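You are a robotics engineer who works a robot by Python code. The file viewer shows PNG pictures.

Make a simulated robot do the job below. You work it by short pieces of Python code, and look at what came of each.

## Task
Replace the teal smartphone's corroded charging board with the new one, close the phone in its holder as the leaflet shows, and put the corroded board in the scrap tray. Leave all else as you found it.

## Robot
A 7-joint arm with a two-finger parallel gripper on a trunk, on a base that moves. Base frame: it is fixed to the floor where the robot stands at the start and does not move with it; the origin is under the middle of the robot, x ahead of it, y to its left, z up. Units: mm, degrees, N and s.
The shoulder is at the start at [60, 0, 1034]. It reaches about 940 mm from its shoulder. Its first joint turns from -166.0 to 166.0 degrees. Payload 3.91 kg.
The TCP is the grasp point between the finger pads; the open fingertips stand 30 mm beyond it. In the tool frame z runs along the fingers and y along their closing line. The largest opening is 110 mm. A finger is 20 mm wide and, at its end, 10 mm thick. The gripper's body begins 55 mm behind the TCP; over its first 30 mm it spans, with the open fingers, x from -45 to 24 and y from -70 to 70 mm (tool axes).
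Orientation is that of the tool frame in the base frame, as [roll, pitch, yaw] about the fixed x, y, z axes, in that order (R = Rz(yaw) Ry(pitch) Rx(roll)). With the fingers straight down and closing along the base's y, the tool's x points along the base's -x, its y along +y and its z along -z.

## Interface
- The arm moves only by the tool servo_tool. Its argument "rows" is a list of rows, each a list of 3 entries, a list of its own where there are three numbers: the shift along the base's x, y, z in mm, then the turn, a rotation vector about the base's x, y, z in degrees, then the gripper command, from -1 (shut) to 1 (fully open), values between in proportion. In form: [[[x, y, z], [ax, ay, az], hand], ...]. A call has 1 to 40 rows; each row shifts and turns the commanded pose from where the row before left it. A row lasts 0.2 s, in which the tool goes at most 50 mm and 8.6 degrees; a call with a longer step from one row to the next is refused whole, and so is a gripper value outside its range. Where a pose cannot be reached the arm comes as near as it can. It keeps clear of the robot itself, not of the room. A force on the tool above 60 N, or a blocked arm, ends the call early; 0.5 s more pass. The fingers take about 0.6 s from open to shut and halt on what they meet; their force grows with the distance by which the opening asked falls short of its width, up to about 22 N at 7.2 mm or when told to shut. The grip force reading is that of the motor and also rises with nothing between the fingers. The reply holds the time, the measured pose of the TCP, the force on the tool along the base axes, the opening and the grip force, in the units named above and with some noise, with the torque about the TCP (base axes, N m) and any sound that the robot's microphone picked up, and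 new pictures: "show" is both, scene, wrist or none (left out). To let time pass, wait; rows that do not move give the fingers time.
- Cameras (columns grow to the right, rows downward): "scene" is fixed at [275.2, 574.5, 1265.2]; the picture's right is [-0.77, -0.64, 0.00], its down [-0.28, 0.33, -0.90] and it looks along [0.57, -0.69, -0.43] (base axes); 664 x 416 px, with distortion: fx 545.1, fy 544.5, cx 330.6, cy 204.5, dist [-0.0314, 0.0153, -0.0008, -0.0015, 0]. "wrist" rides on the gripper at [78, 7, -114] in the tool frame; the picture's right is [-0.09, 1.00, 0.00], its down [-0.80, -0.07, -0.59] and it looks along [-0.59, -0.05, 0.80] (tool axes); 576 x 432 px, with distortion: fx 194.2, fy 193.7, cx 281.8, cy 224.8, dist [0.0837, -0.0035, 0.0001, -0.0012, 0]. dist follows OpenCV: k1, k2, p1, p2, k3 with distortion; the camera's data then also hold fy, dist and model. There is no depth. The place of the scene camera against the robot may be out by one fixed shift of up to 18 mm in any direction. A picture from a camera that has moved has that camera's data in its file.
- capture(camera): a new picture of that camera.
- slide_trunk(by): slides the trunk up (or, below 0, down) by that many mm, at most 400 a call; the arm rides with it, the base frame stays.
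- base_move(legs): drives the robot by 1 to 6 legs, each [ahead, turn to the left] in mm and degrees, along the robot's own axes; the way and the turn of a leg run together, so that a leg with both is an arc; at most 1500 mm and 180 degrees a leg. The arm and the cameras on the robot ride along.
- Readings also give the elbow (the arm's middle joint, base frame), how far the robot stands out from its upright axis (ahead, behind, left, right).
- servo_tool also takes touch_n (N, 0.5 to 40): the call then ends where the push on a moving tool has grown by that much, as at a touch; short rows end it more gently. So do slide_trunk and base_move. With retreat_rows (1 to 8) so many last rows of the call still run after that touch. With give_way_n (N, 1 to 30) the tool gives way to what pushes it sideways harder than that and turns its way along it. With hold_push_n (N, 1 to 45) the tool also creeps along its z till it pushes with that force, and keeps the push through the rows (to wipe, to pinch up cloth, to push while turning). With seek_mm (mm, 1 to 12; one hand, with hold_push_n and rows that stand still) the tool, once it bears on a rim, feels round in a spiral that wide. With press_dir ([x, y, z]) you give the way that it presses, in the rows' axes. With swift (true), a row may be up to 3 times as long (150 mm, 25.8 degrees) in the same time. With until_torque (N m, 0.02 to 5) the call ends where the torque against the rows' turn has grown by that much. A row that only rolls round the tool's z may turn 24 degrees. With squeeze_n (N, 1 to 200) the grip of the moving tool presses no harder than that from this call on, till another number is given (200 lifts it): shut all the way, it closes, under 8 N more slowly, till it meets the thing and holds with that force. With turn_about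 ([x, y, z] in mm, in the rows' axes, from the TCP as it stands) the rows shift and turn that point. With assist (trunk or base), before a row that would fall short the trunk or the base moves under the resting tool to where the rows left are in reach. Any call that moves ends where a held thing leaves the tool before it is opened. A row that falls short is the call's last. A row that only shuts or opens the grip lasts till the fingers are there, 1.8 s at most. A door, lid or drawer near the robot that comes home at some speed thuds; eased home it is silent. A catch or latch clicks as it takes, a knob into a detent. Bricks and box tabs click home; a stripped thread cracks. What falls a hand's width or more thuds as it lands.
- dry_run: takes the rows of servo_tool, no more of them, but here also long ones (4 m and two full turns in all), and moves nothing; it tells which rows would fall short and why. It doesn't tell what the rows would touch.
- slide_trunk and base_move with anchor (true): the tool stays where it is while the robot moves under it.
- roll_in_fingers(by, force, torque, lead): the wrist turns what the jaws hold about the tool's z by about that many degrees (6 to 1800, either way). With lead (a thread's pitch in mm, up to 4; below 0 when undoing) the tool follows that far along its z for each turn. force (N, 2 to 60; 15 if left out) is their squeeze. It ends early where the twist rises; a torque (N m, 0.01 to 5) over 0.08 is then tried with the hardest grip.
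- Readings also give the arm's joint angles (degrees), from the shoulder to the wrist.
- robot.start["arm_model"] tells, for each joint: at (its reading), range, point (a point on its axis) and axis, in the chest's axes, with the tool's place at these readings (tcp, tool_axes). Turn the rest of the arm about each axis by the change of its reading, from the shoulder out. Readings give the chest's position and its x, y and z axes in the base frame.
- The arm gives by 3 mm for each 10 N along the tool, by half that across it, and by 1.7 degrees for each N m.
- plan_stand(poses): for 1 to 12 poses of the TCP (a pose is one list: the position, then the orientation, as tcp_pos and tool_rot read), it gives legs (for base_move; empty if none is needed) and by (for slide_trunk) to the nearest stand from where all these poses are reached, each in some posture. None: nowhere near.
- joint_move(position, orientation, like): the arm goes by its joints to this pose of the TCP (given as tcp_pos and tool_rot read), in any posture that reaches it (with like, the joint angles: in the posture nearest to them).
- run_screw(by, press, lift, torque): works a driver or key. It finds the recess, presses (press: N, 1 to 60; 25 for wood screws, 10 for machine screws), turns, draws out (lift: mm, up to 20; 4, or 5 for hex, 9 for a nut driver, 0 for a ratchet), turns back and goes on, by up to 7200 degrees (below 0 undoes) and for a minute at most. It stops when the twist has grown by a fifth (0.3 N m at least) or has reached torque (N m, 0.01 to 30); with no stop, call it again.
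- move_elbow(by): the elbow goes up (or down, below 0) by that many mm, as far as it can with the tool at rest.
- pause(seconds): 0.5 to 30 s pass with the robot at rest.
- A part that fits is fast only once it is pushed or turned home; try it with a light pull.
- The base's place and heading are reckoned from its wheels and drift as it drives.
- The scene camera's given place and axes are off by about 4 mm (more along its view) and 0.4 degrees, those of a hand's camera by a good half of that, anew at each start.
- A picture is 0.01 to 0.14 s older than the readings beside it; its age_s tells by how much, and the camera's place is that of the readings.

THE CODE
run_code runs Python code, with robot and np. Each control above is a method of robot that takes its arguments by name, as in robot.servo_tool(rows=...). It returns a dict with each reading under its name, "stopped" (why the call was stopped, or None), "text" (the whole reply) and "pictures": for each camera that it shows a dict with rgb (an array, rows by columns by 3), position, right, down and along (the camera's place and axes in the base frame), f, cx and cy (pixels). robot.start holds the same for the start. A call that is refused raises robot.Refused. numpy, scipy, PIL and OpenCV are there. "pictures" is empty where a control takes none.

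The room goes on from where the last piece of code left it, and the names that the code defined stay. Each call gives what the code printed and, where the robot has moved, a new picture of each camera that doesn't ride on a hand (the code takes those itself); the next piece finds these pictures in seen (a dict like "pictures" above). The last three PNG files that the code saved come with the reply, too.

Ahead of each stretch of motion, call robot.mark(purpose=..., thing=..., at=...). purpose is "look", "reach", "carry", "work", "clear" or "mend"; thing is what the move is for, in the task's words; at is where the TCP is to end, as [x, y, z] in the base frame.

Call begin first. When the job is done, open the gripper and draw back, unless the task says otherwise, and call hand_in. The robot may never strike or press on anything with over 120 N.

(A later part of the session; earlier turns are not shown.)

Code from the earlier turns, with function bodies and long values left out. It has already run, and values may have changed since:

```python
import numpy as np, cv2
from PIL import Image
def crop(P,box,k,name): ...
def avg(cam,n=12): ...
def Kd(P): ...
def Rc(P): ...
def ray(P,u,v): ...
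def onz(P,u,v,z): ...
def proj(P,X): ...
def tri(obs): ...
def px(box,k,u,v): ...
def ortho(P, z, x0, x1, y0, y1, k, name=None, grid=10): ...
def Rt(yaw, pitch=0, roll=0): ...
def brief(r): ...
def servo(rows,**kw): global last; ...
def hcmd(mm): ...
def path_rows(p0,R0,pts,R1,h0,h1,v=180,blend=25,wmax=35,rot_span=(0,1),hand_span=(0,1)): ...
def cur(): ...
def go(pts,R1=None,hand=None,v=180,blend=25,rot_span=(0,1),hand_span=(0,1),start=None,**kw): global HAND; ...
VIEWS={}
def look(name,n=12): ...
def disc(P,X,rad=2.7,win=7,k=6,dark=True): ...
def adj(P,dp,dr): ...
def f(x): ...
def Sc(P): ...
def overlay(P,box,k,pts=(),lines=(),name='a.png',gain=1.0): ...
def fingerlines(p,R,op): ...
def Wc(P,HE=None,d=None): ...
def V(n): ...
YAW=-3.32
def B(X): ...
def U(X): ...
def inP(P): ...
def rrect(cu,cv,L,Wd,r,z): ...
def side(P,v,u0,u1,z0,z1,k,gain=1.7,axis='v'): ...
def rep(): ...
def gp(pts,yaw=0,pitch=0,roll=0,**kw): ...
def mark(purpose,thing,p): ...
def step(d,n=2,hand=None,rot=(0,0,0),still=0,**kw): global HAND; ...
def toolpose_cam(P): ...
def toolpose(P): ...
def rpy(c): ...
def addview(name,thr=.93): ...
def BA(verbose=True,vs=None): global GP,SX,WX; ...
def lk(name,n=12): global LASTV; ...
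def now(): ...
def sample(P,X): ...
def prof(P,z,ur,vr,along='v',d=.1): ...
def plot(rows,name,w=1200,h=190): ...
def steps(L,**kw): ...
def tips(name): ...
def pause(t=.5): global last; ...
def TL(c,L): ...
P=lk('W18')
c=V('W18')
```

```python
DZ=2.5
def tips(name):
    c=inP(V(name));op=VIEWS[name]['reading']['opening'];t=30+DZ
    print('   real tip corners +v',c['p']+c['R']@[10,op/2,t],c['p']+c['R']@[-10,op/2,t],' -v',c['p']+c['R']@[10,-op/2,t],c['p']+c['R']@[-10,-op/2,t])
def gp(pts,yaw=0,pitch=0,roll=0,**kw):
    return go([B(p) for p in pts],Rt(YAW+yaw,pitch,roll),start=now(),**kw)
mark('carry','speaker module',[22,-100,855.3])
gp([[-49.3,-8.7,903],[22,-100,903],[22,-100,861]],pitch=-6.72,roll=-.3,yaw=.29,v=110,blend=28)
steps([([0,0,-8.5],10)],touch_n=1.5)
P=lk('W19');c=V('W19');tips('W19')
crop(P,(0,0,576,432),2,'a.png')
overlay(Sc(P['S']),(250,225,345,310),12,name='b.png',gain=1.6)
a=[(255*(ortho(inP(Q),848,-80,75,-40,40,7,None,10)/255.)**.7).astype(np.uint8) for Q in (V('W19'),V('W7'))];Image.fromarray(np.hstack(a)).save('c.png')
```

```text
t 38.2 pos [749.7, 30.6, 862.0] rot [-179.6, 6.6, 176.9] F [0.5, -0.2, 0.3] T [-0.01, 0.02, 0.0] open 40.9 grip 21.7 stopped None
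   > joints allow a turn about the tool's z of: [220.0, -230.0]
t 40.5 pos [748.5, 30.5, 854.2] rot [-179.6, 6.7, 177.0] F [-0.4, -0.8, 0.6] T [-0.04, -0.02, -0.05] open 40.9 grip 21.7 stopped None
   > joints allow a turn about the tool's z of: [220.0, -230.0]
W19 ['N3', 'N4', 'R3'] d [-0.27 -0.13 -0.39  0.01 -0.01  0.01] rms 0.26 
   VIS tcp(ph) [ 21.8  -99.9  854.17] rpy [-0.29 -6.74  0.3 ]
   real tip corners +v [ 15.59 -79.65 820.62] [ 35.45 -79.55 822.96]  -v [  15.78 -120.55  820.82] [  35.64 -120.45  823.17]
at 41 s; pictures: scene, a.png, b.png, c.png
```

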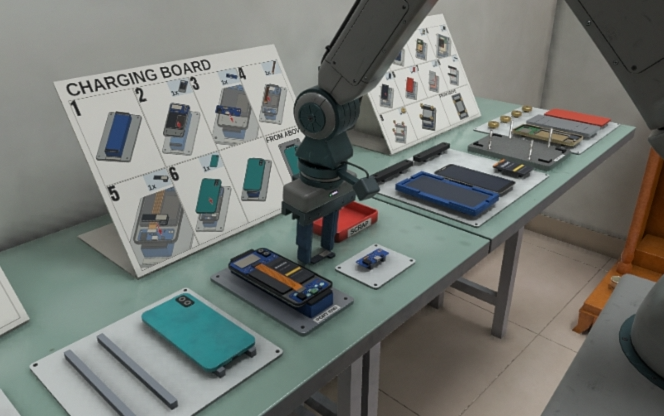

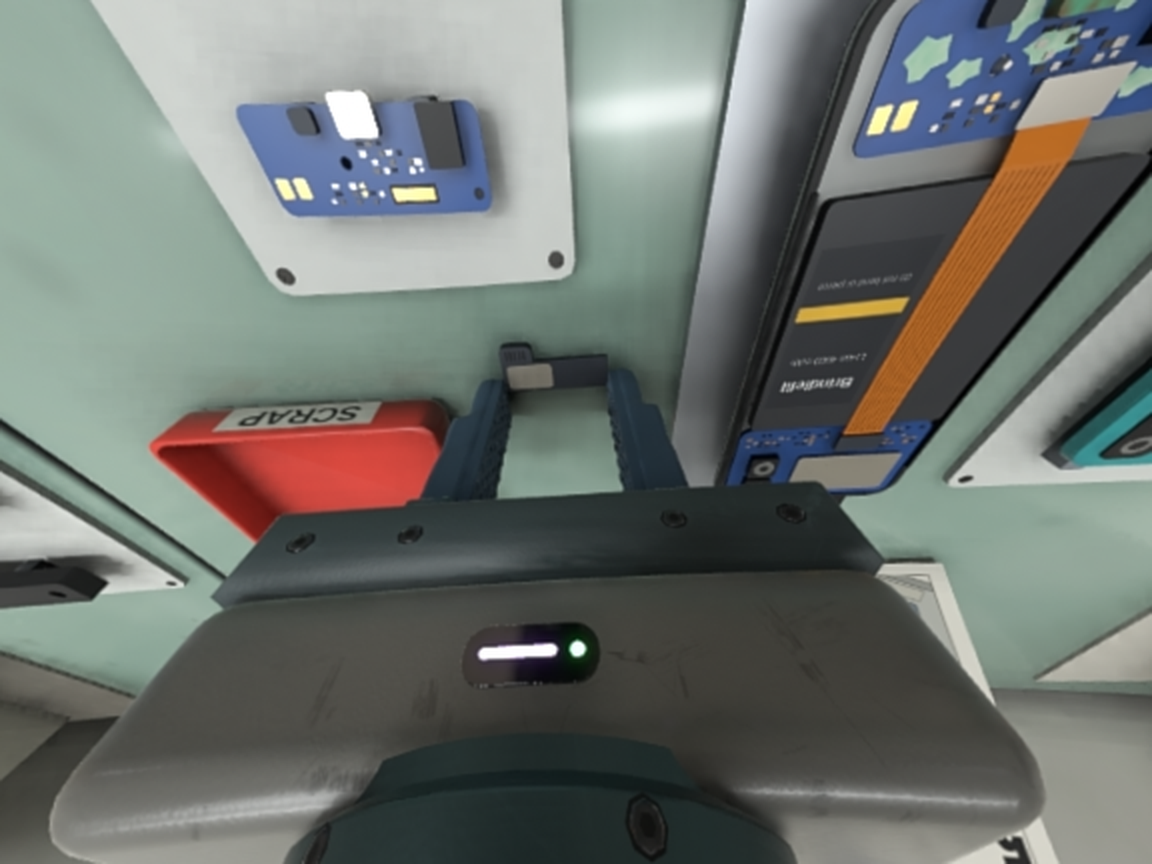

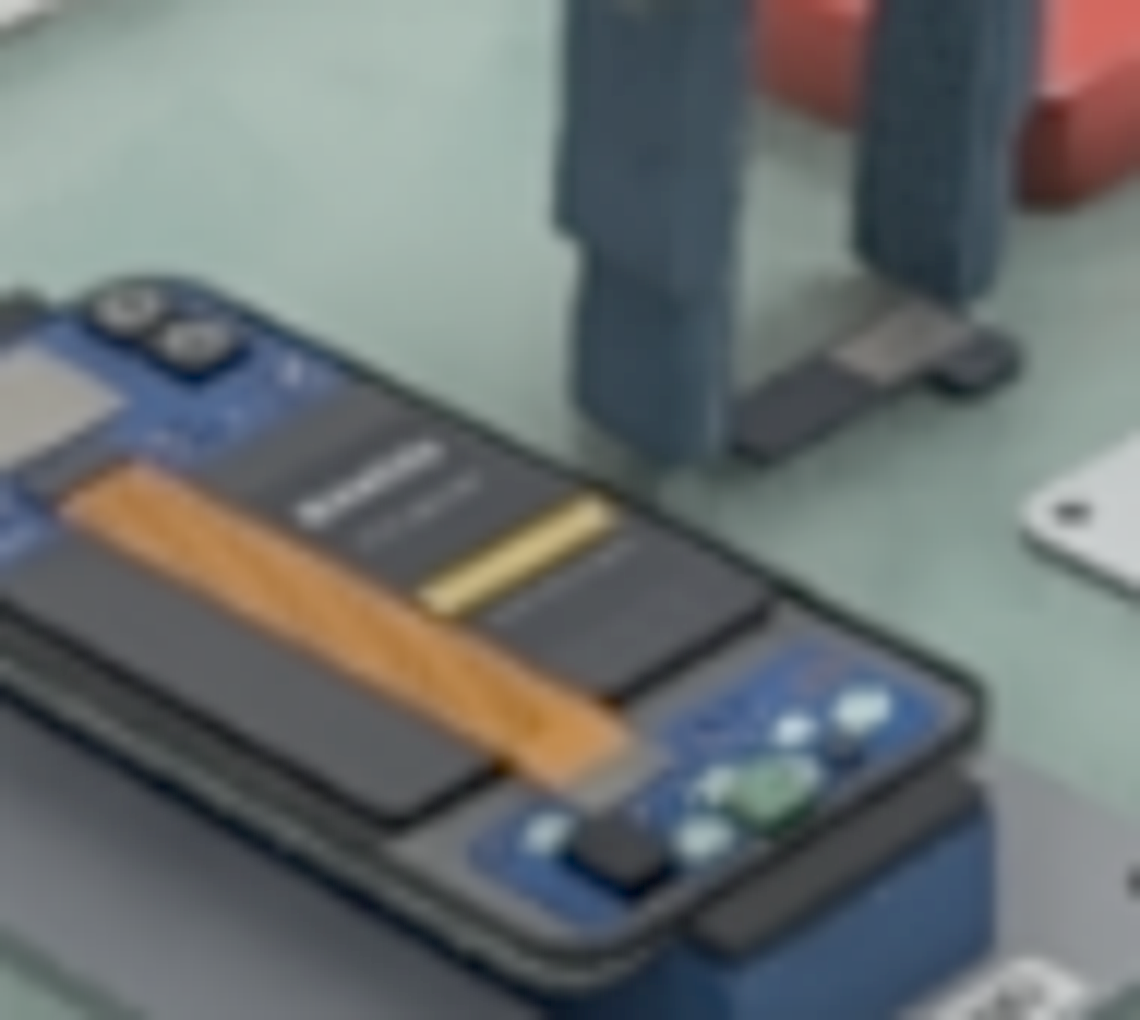

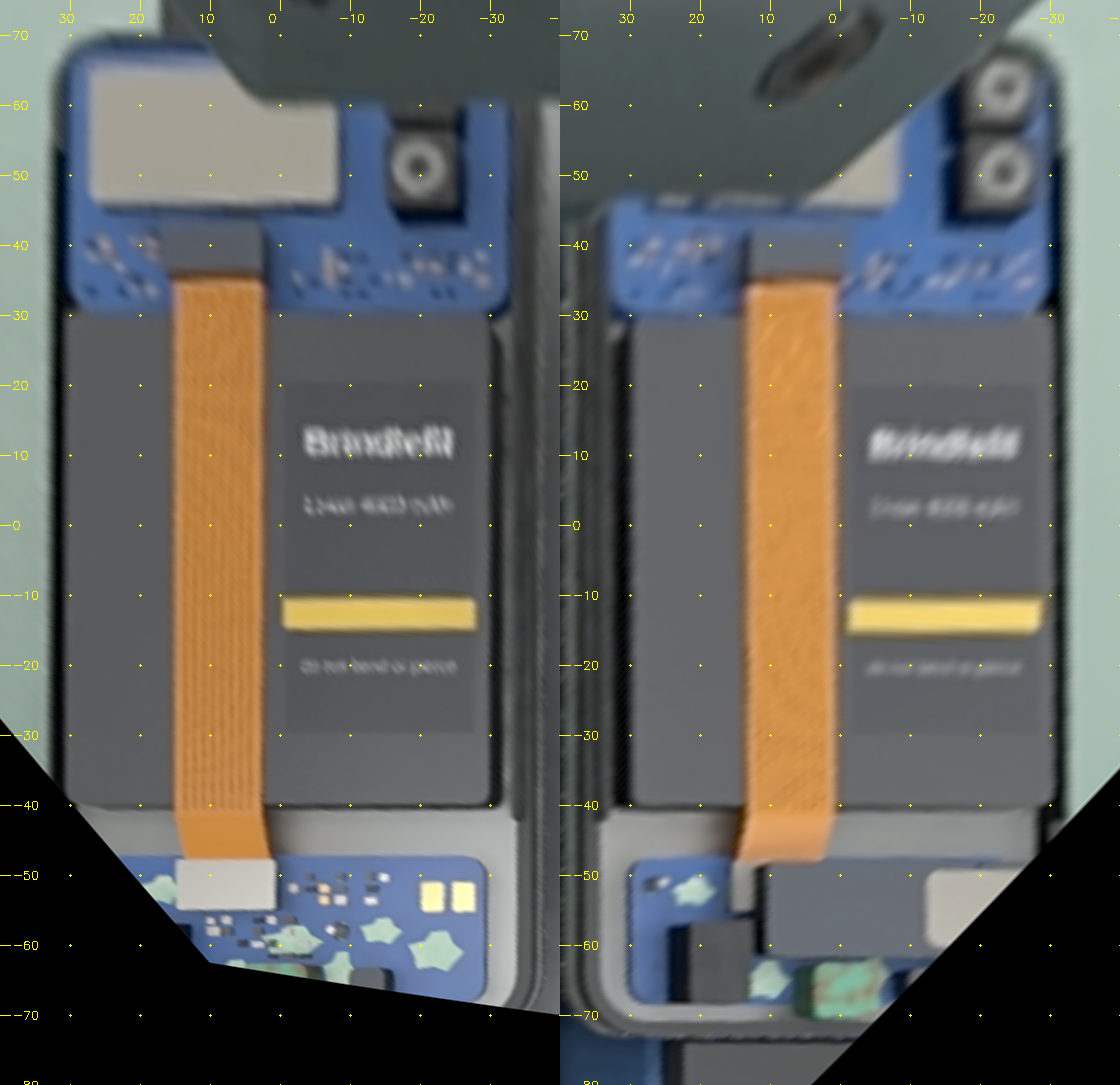

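```python
steps([([0,0,-3],6)],touch_n=1.5)
P=lk('W20');c=V('W20');tips('W20')
Image.fromarray(np.vstack([overlay(V(n),(240,162,320,205),12,name=None,gain=1.8) for n in('W19','W20')])).save('a.png')
```

```text
t 42.1 pos [748.5, 32.0, 852.5] rot [-179.6, 6.7, 177.0] F [0.7, -0.6, 0.8] T [-0.01, -0.01, 0.01] open 40.9 grip 21.7 stopped stopped in row 5: the force on the tool changed by as much as was asked; the commanded pose now lies on the row's line, as far along as the tool got
   > joints allow a turn about the tool's z of: [220.0, -230.0]
   > stopped in row 5: the force on the tool changed by as much as was asked; the commanded pose now lies on the row's line, as far along as the tool got
W20 ['N3', 'N4', 'R3'] d [-1.2  -0.08  0.37  0.04 -0.    0.04] rms 0.68 
   VIS tcp(ph) [ 21.88 -99.69 852.91] rpy [-0.3  -6.72  0.31]
   real tip corners +v [ 15.65 -79.45 819.36] [ 35.52 -79.34 821.7 ]  -v [  15.85 -120.35  819.57] [  35.71 -120.24  821.91]
at 42 s; pictures: scene, a.png
```

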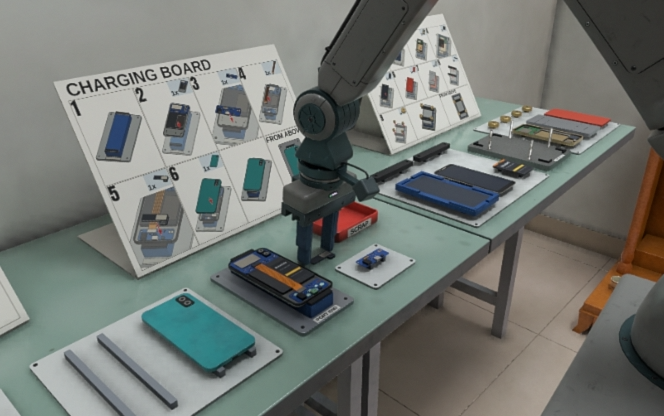

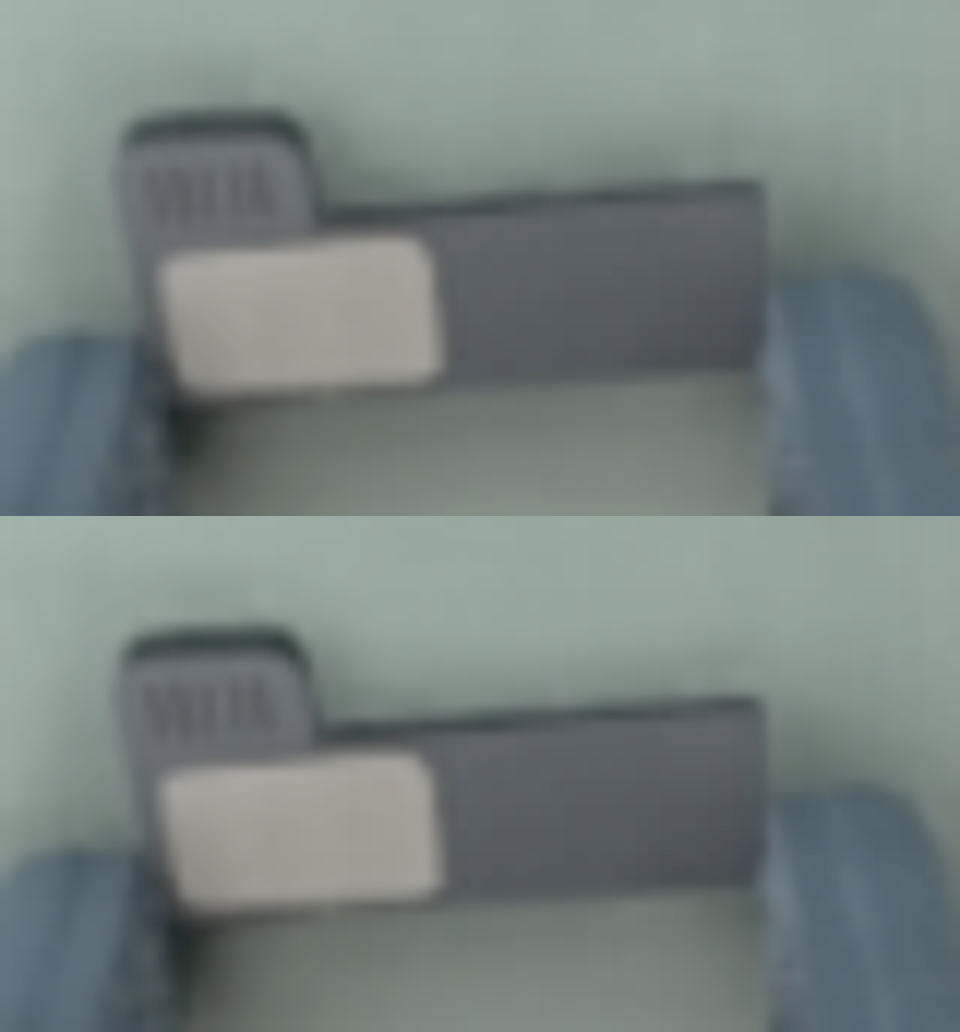

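```python
mark('clear','speaker module',[22,-100,853])
HAND=hcmd(47);steps([([0,0,0],1)])
P=lk('Pspk');c=V('Pspk')
Image.fromarray(np.vstack([overlay(V(n),(240,162,320,205),12,name=None,gain=1.8) for n in('W20','Pspk')])).save('a.png')
vs=[('W19',V('W19')),('W7',V('W7'))]
plot([(n+' topplug',prof(P,848,(37,41),(-6,22))) for n,P in vs]+[(n+' shield',prof(P,848,(47,49),(-20,8))) for n,P in vs]+[(n+' ribbon',prof(P,848,(-20,20),(-6,22))) for n,P in vs]+[(n+' lowplug',prof(P,848,(-54,-49),(-6,22))) for n,P in vs],'b.png',h=150)
plot([(n+' top',prof(P,848,(24,52),(5,11),'u')) for n,P in vs]+[(n+' batt',prof(P,848,(24,52),(-6,-3),'u')) for n,P in vs]+[('W19 low',prof(V('W19'),848,(-60,-32),(4,11),'u'))]+[(n+' yellow',prof(P,848,(-14,-11.5),(-32,2))) for n,P in vs],'c.png',h=150)
print(U(V('W19')['position']))
```

```text
t 42.6 pos [748.6, 32.1, 852.3] rot [-179.6, 6.7, 177.0] F [-0.5, -0.4, 0.2] T [-0.04, 0.0, -0.01] open 47.0 grip 0.1 stopped None
   > mean force: [-0.21, -0.27, -0.07]
   > joints allow a turn about the tool's z of: [220.0, -230.0]
Pspk ['N3', 'N4', 'R3'] d [-1.27 -0.02  0.46  0.03  0.01  0.03] rms 0.73 
   VIS tcp(ph) [ 21.89 -99.55 852.85] rpy [-0.32 -6.71  0.3 ]
[-68.46 -90.35 957.63]
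at 43 s; pictures: scene, a.png, b.png, c.png
```

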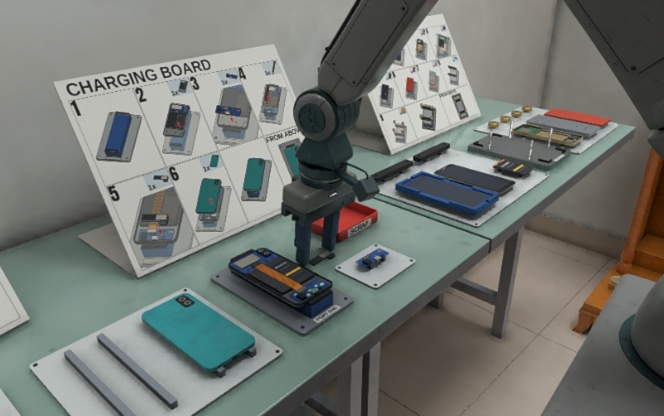

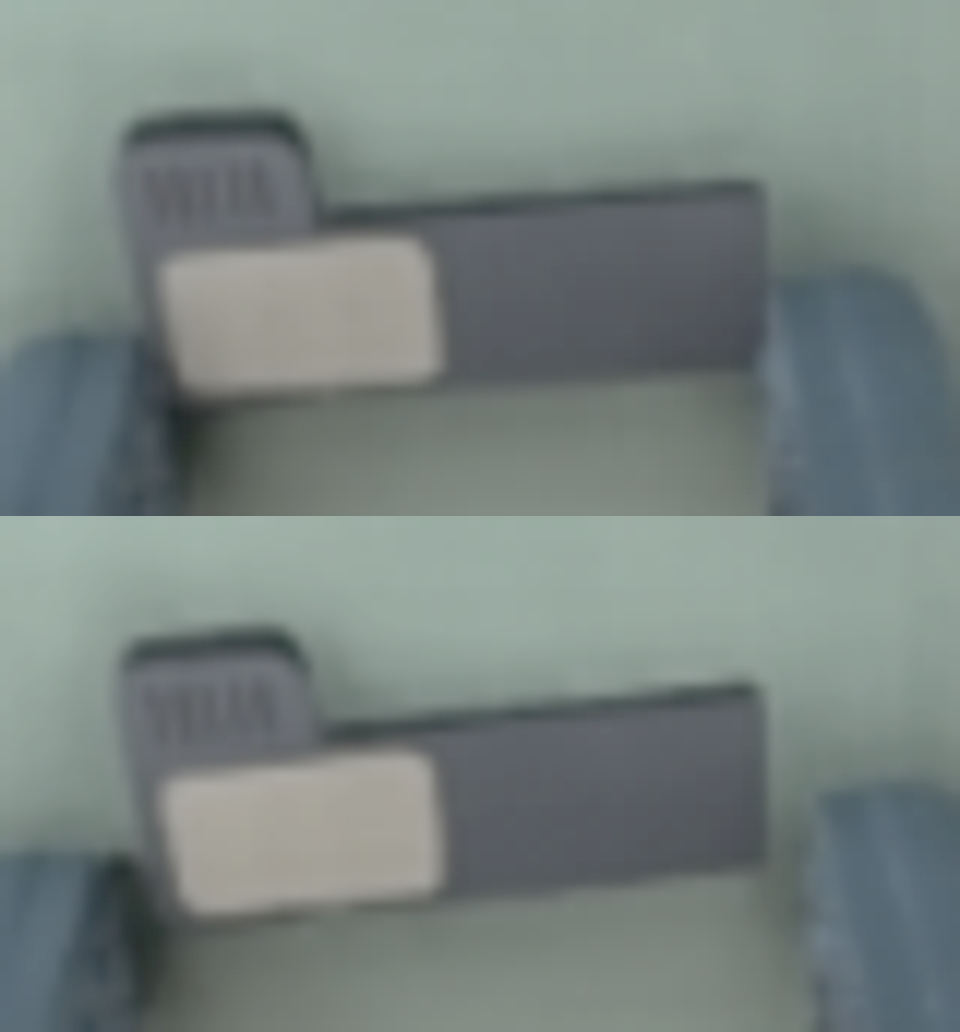

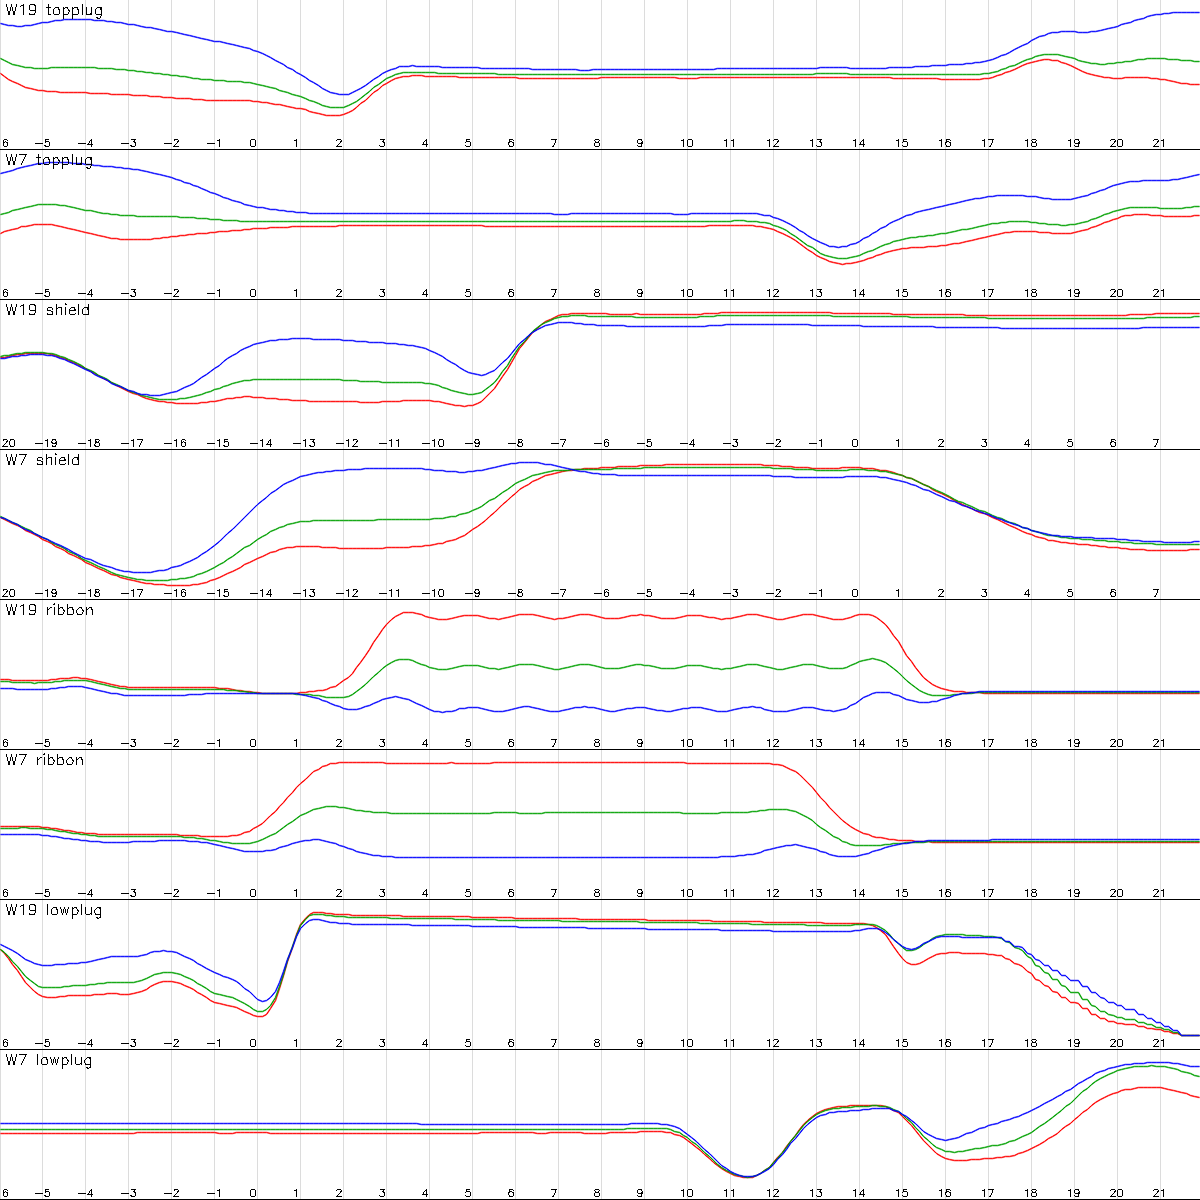

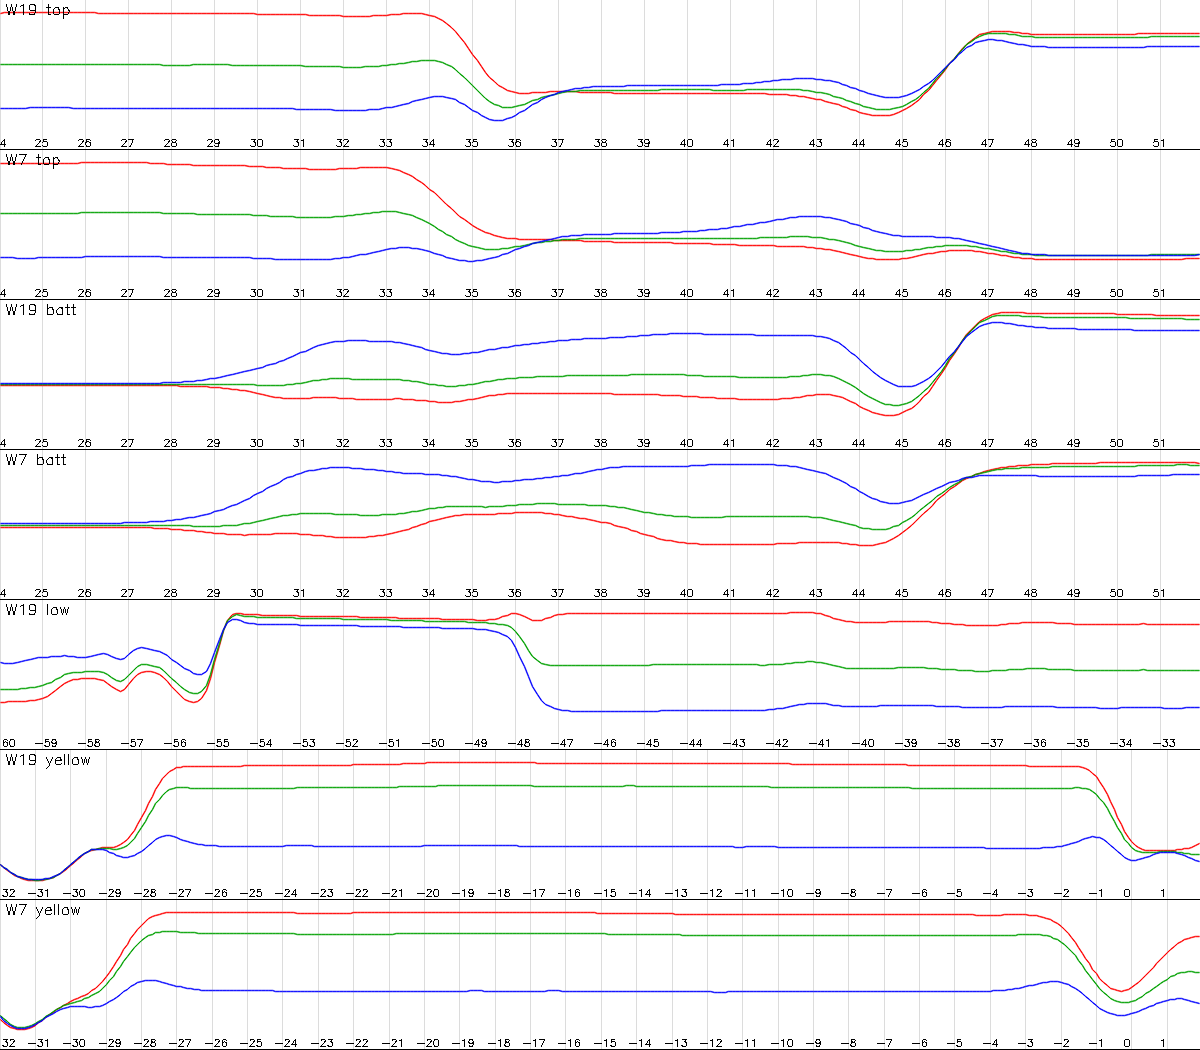

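```python
mark('reach','flex cable',[41,8,880.8])
gp([[22,-99.6,905],[41,8,905],[41,8,886]],v=120,blend=25,hand=hcmd(20),hand_span=(.25,1),rot_span=(.15,.9))
P=lk('W21');c=V('W21');tips('W21')
crop(P,(0,0,576,432),2,'a.png')
overlay(Sc(P['S']),(220,225,345,310),9,name='b.png',gain=1.6)
overlay(c,(235,165,335,250),11,name='c.png',gain=1.6)
```

```text
t 45.3 pos [773.1, 136.3, 886.3] rot [-179.9, 0.2, 176.5] F [0.3, 0.3, 0.7] T [0.02, 0.02, -0.02] open 20.1 grip 0.0 stopped None
   > joints allow a turn about the tool's z of: [200.0, -230.0]
W21 ['N3', 'R3'] d [ 0.14  0.14  0.88  0.   -0.    0.01] rms 0.48 
   VIS tcp(ph) [ 41.26   7.39 887.31] rpy [-0.04 -0.24 -0.19]
   real tip corners +v [ 31.43  17.45 854.77] [ 51.43  17.38 854.85]  -v [ 31.37  -2.65 854.78] [ 51.37  -2.72 854.87]
at 45 s; pictures: scene, a.png, b.png, c.png
```

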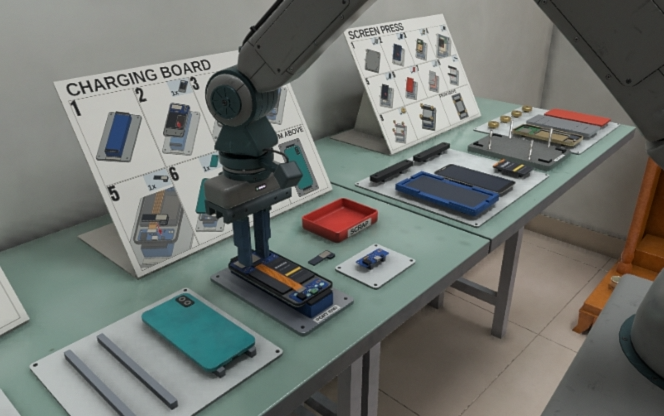

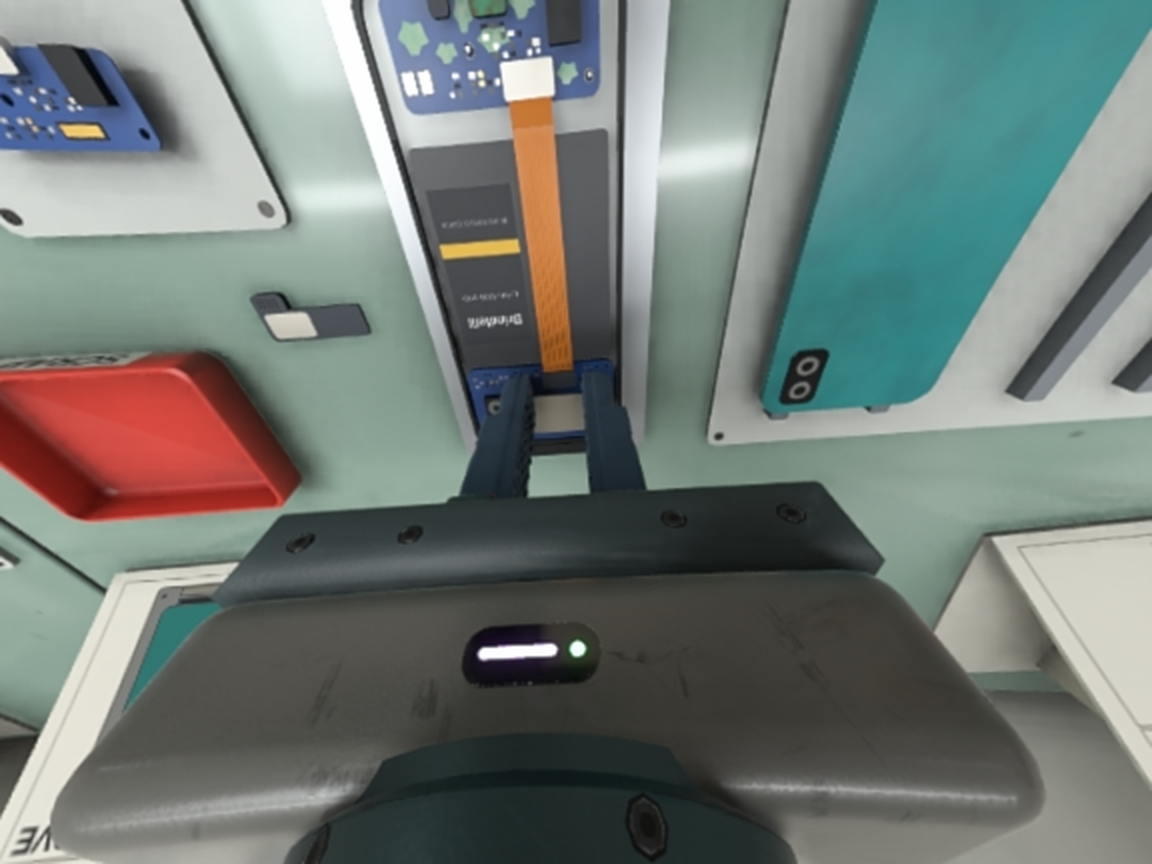

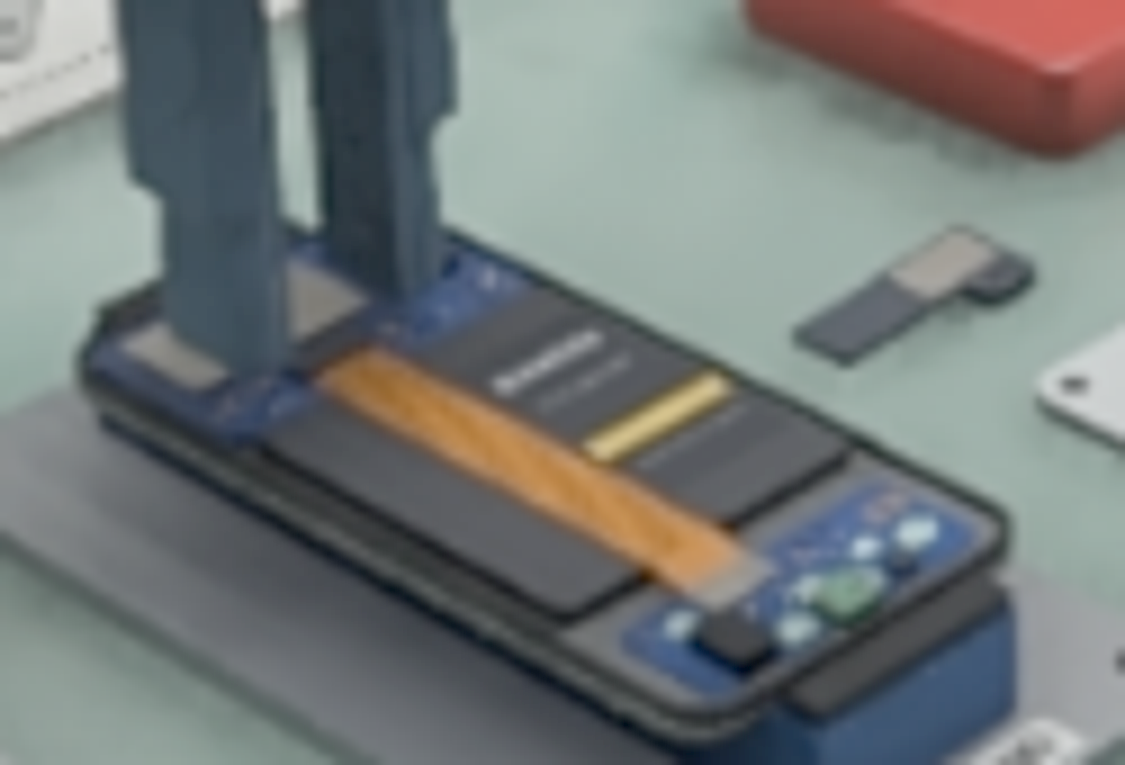

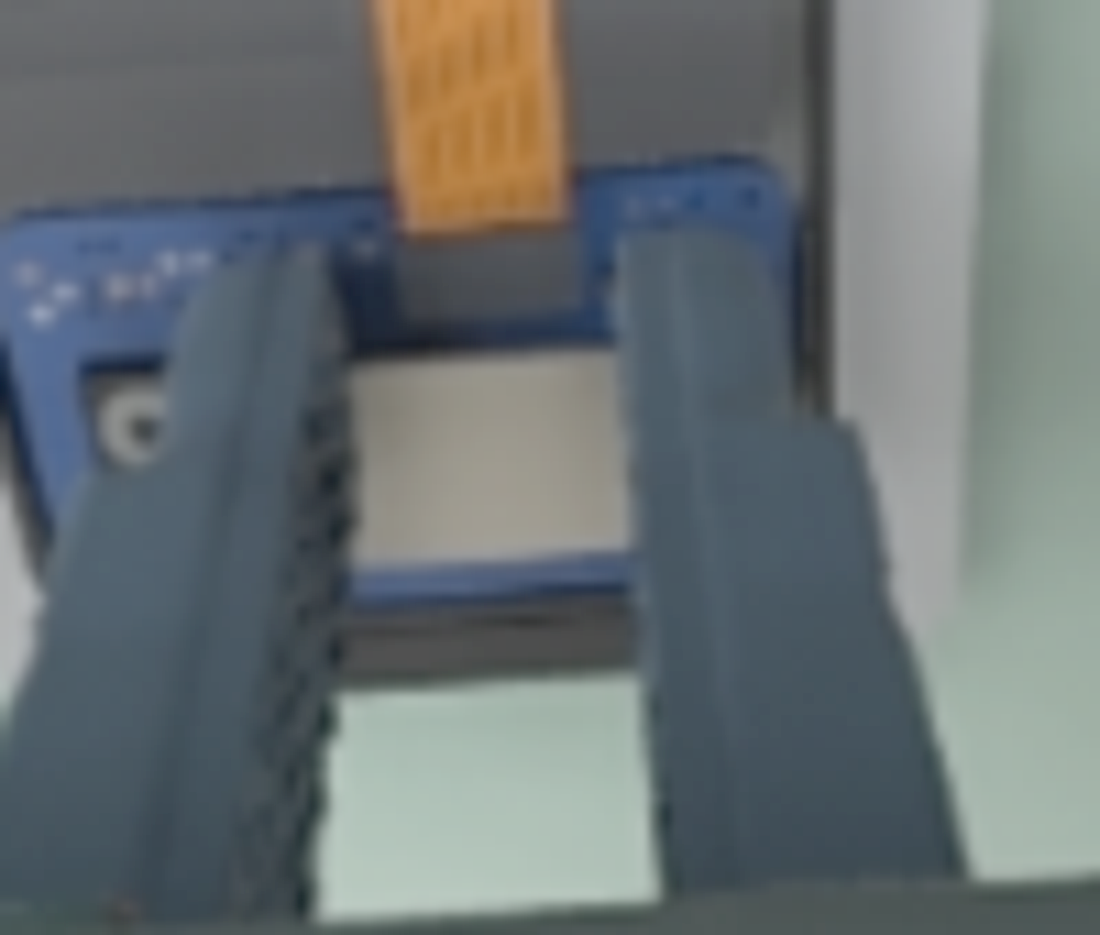

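```python
steps([([-0.3,0.5,-4],3,(0,.15,.15)),([0,0,-4.5],7)],touch_n=1.5)
P=lk('W22');c=V('W22');tips('W22')
overlay(c,(235,165,335,250),11,name='c.png',gain=1.6)
a=[(255*(ortho(inP(Q),848.5,-60,55,-36,36,8,None,10)/255.)**.7).astype(np.uint8) for Q in (V('W22'),V('W19'))];Image.fromarray(np.hstack(a)).save('a.png')
```

```text
t 47.1 pos [774.0, 138.1, 881.2] rot [179.7, -0.1, 176.5] F [-0.8, 0.5, 0.1] T [-0.05, -0.01, -0.03] open 20.3 grip 0.1 stopped stopped in row 7: the force on the tool changed by as much as was asked; the commanded pose now lies on the row's line, as far along as the tool got
   > joints allow a turn about the tool's z of: [200.0, -230.0]
   > stopped in row 7: the force on the tool changed by as much as was asked; the commanded pose now lies on the row's line, as far along as the tool got
W22 ['N3', 'R3'] d [-0.36  0.29 -0.22 -0.01  0.01  0.03] rms 0.32 
   VIS tcp(ph) [ 40.79   8.53 881.15] rpy [ 0.29  0.03 -0.18]
   real tip corners +v [ 30.8   18.88 848.71] [ 50.8   18.82 848.7 ]  -v [ 30.74  -1.42 848.61] [ 50.74  -1.48 848.6 ]
at 47 s; pictures: scene, c.png, a.png
```

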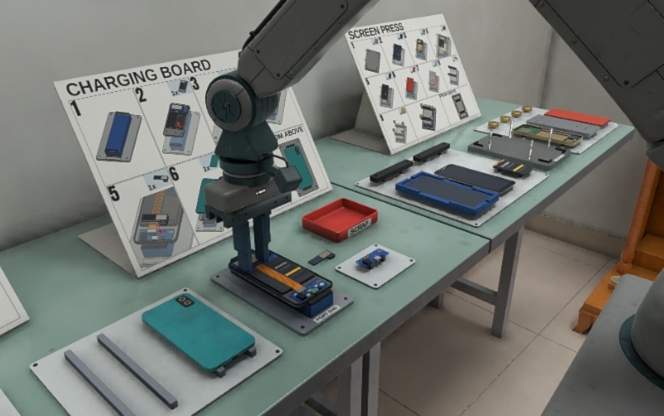

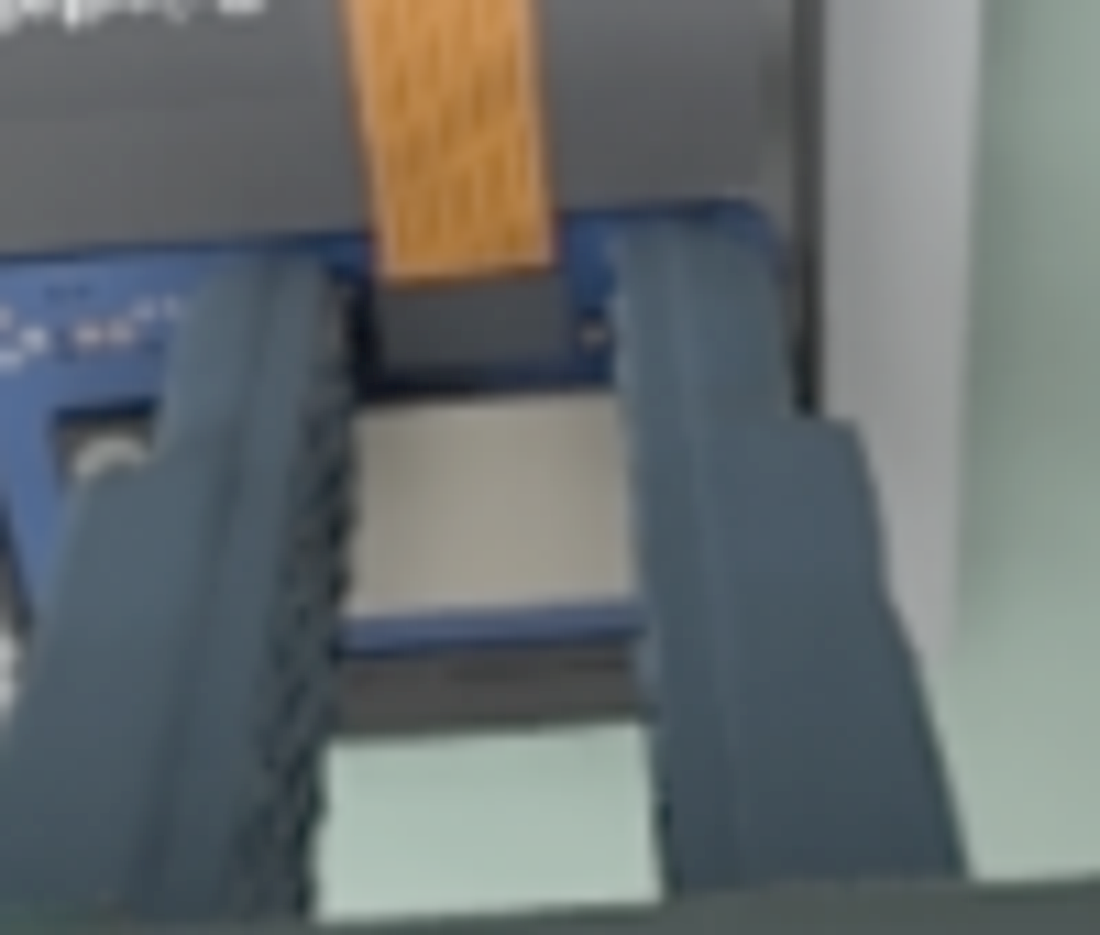

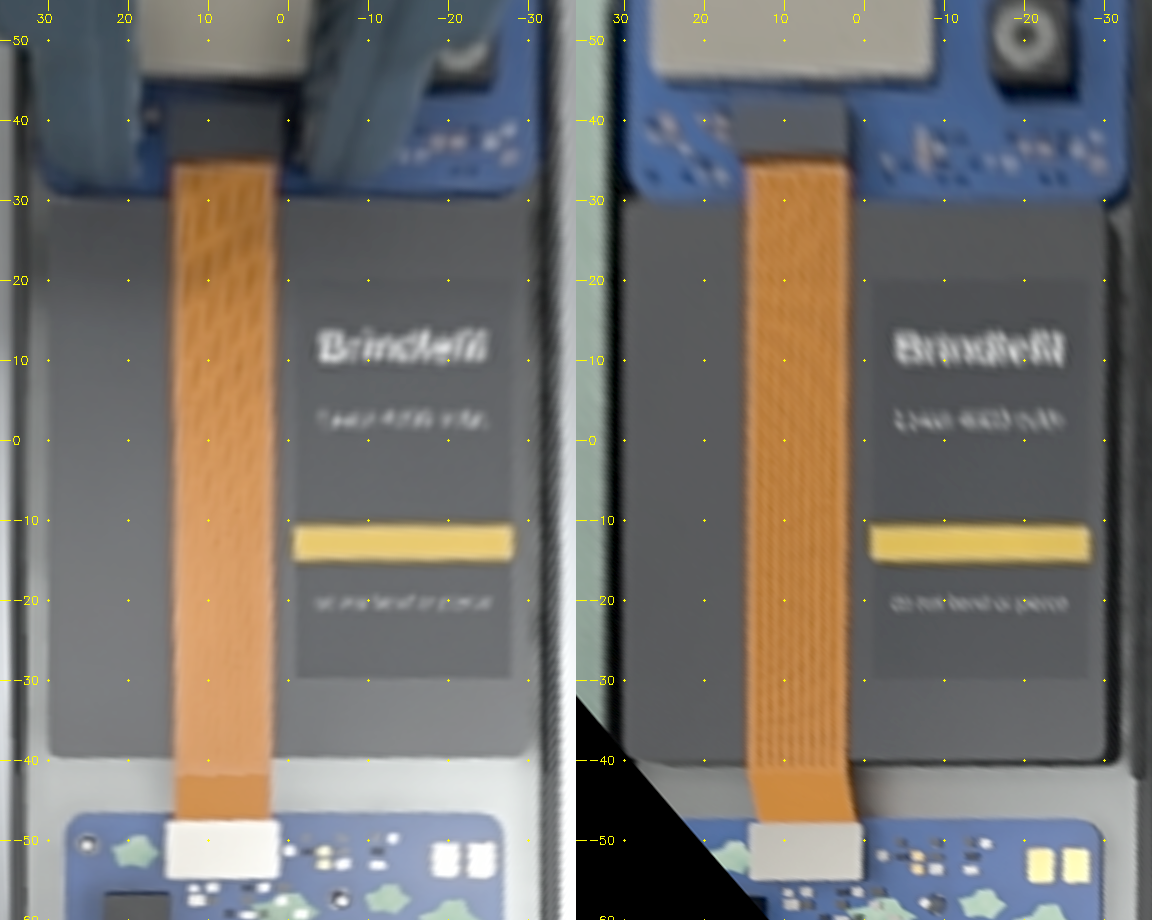

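```python
HAND=-1
steps([([0,-0.6,0],1,(0,0,.1)),([0,0,0],3)])
P=lk('Gflex');c=V('Gflex');tips('Gflex')
overlay(c,(170,0,350,230),5,name='c.png',gain=1.4)
```

```text
t 48.0 pos [774.2, 137.7, 881.7] rot [179.7, -0.2, 176.5] F [-1.2, -0.4, -0.8] T [0.03, 0.04, 0.01] open 13.2 grip 22.1 stopped None
   > mean force: [-1.34, 0.12, 0.3]
   > joints allow a turn about the tool's z of: [200.0, -230.0]
Gflex ['N3', 'R3'] d [-0.33  0.16 -0.55 -0.01  0.01  0.03] rms 0.38 
   VIS tcp(ph) [ 40.99   7.98 881.09] rpy [ 0.28  0.14 -0.18]
   real tip corners +v [ 30.93  14.77 848.65] [ 50.93  14.71 848.6 ]  -v [ 30.89   1.57 848.58] [ 50.89   1.51 848.53]
at 48 s; pictures: scene, c.png
```

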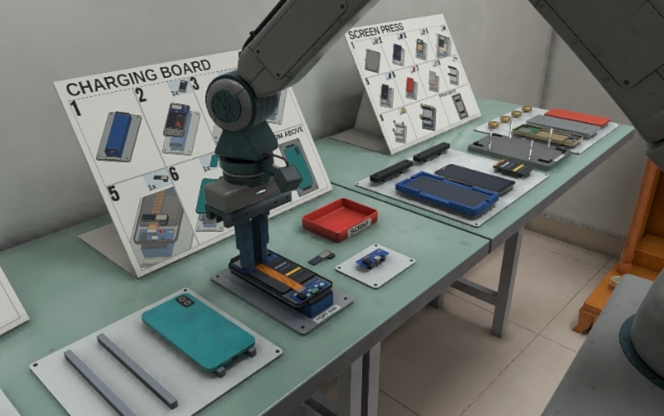

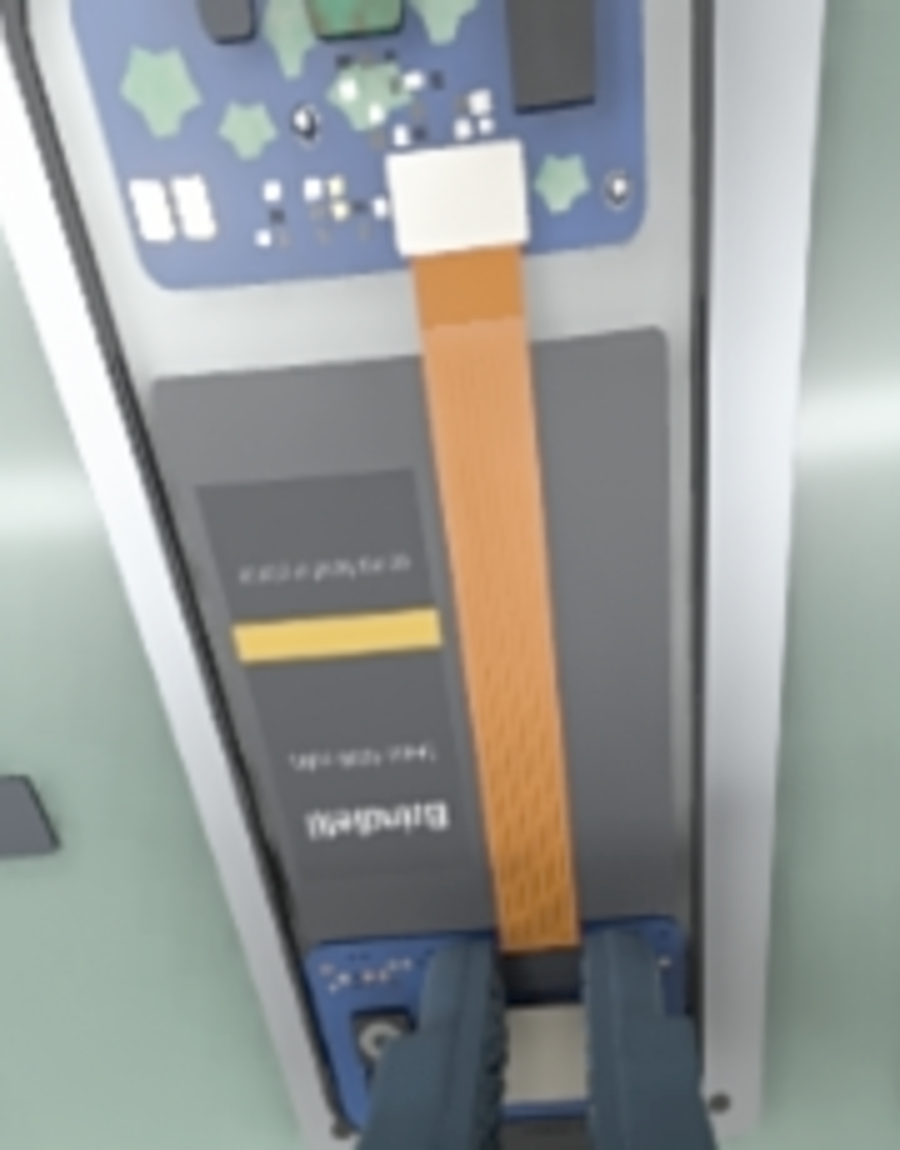

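```python
mark('work','flex cable',[41,8,887])
steps([([0,0,6],6)])
P=lk('W23');c=V('W23');tips('W23')
Image.fromarray(np.hstack([overlay(V(n),(190,0,330,230),4,name=None,gain=1.4) for n in('Gflex','W23')])).save('a.png')
overlay(Sc(P['S']),(220,225,345,310),9,name='b.png',gain=1.6)
```

```text
t 49.4 pos [772.2, 139.0, 886.4] rot [179.7, -0.1, 176.5] F [-0.2, 0.2, -0.1] T [0.02, -0.01, -0.02] open 13.2 grip 22.1 stopped None
   > joints allow a turn about the tool's z of: [200.0, -230.0]
   > heard: pop
W23 ['N3', 'R3'] d [ 0.23 -1.11  0.29 -0.01 -0.   -0.02] rms 0.63 
   VIS tcp(ph) [ 40.21   8.12 886.58] rpy [ 0.39  0.1  -0.19]
   real tip corners +v [ 30.18  14.97 854.15] [ 50.18  14.91 854.11]  -v [ 30.13   1.77 854.06] [ 50.13   1.71 854.02]
at 49 s; pictures: scene, a.png, b.png
```

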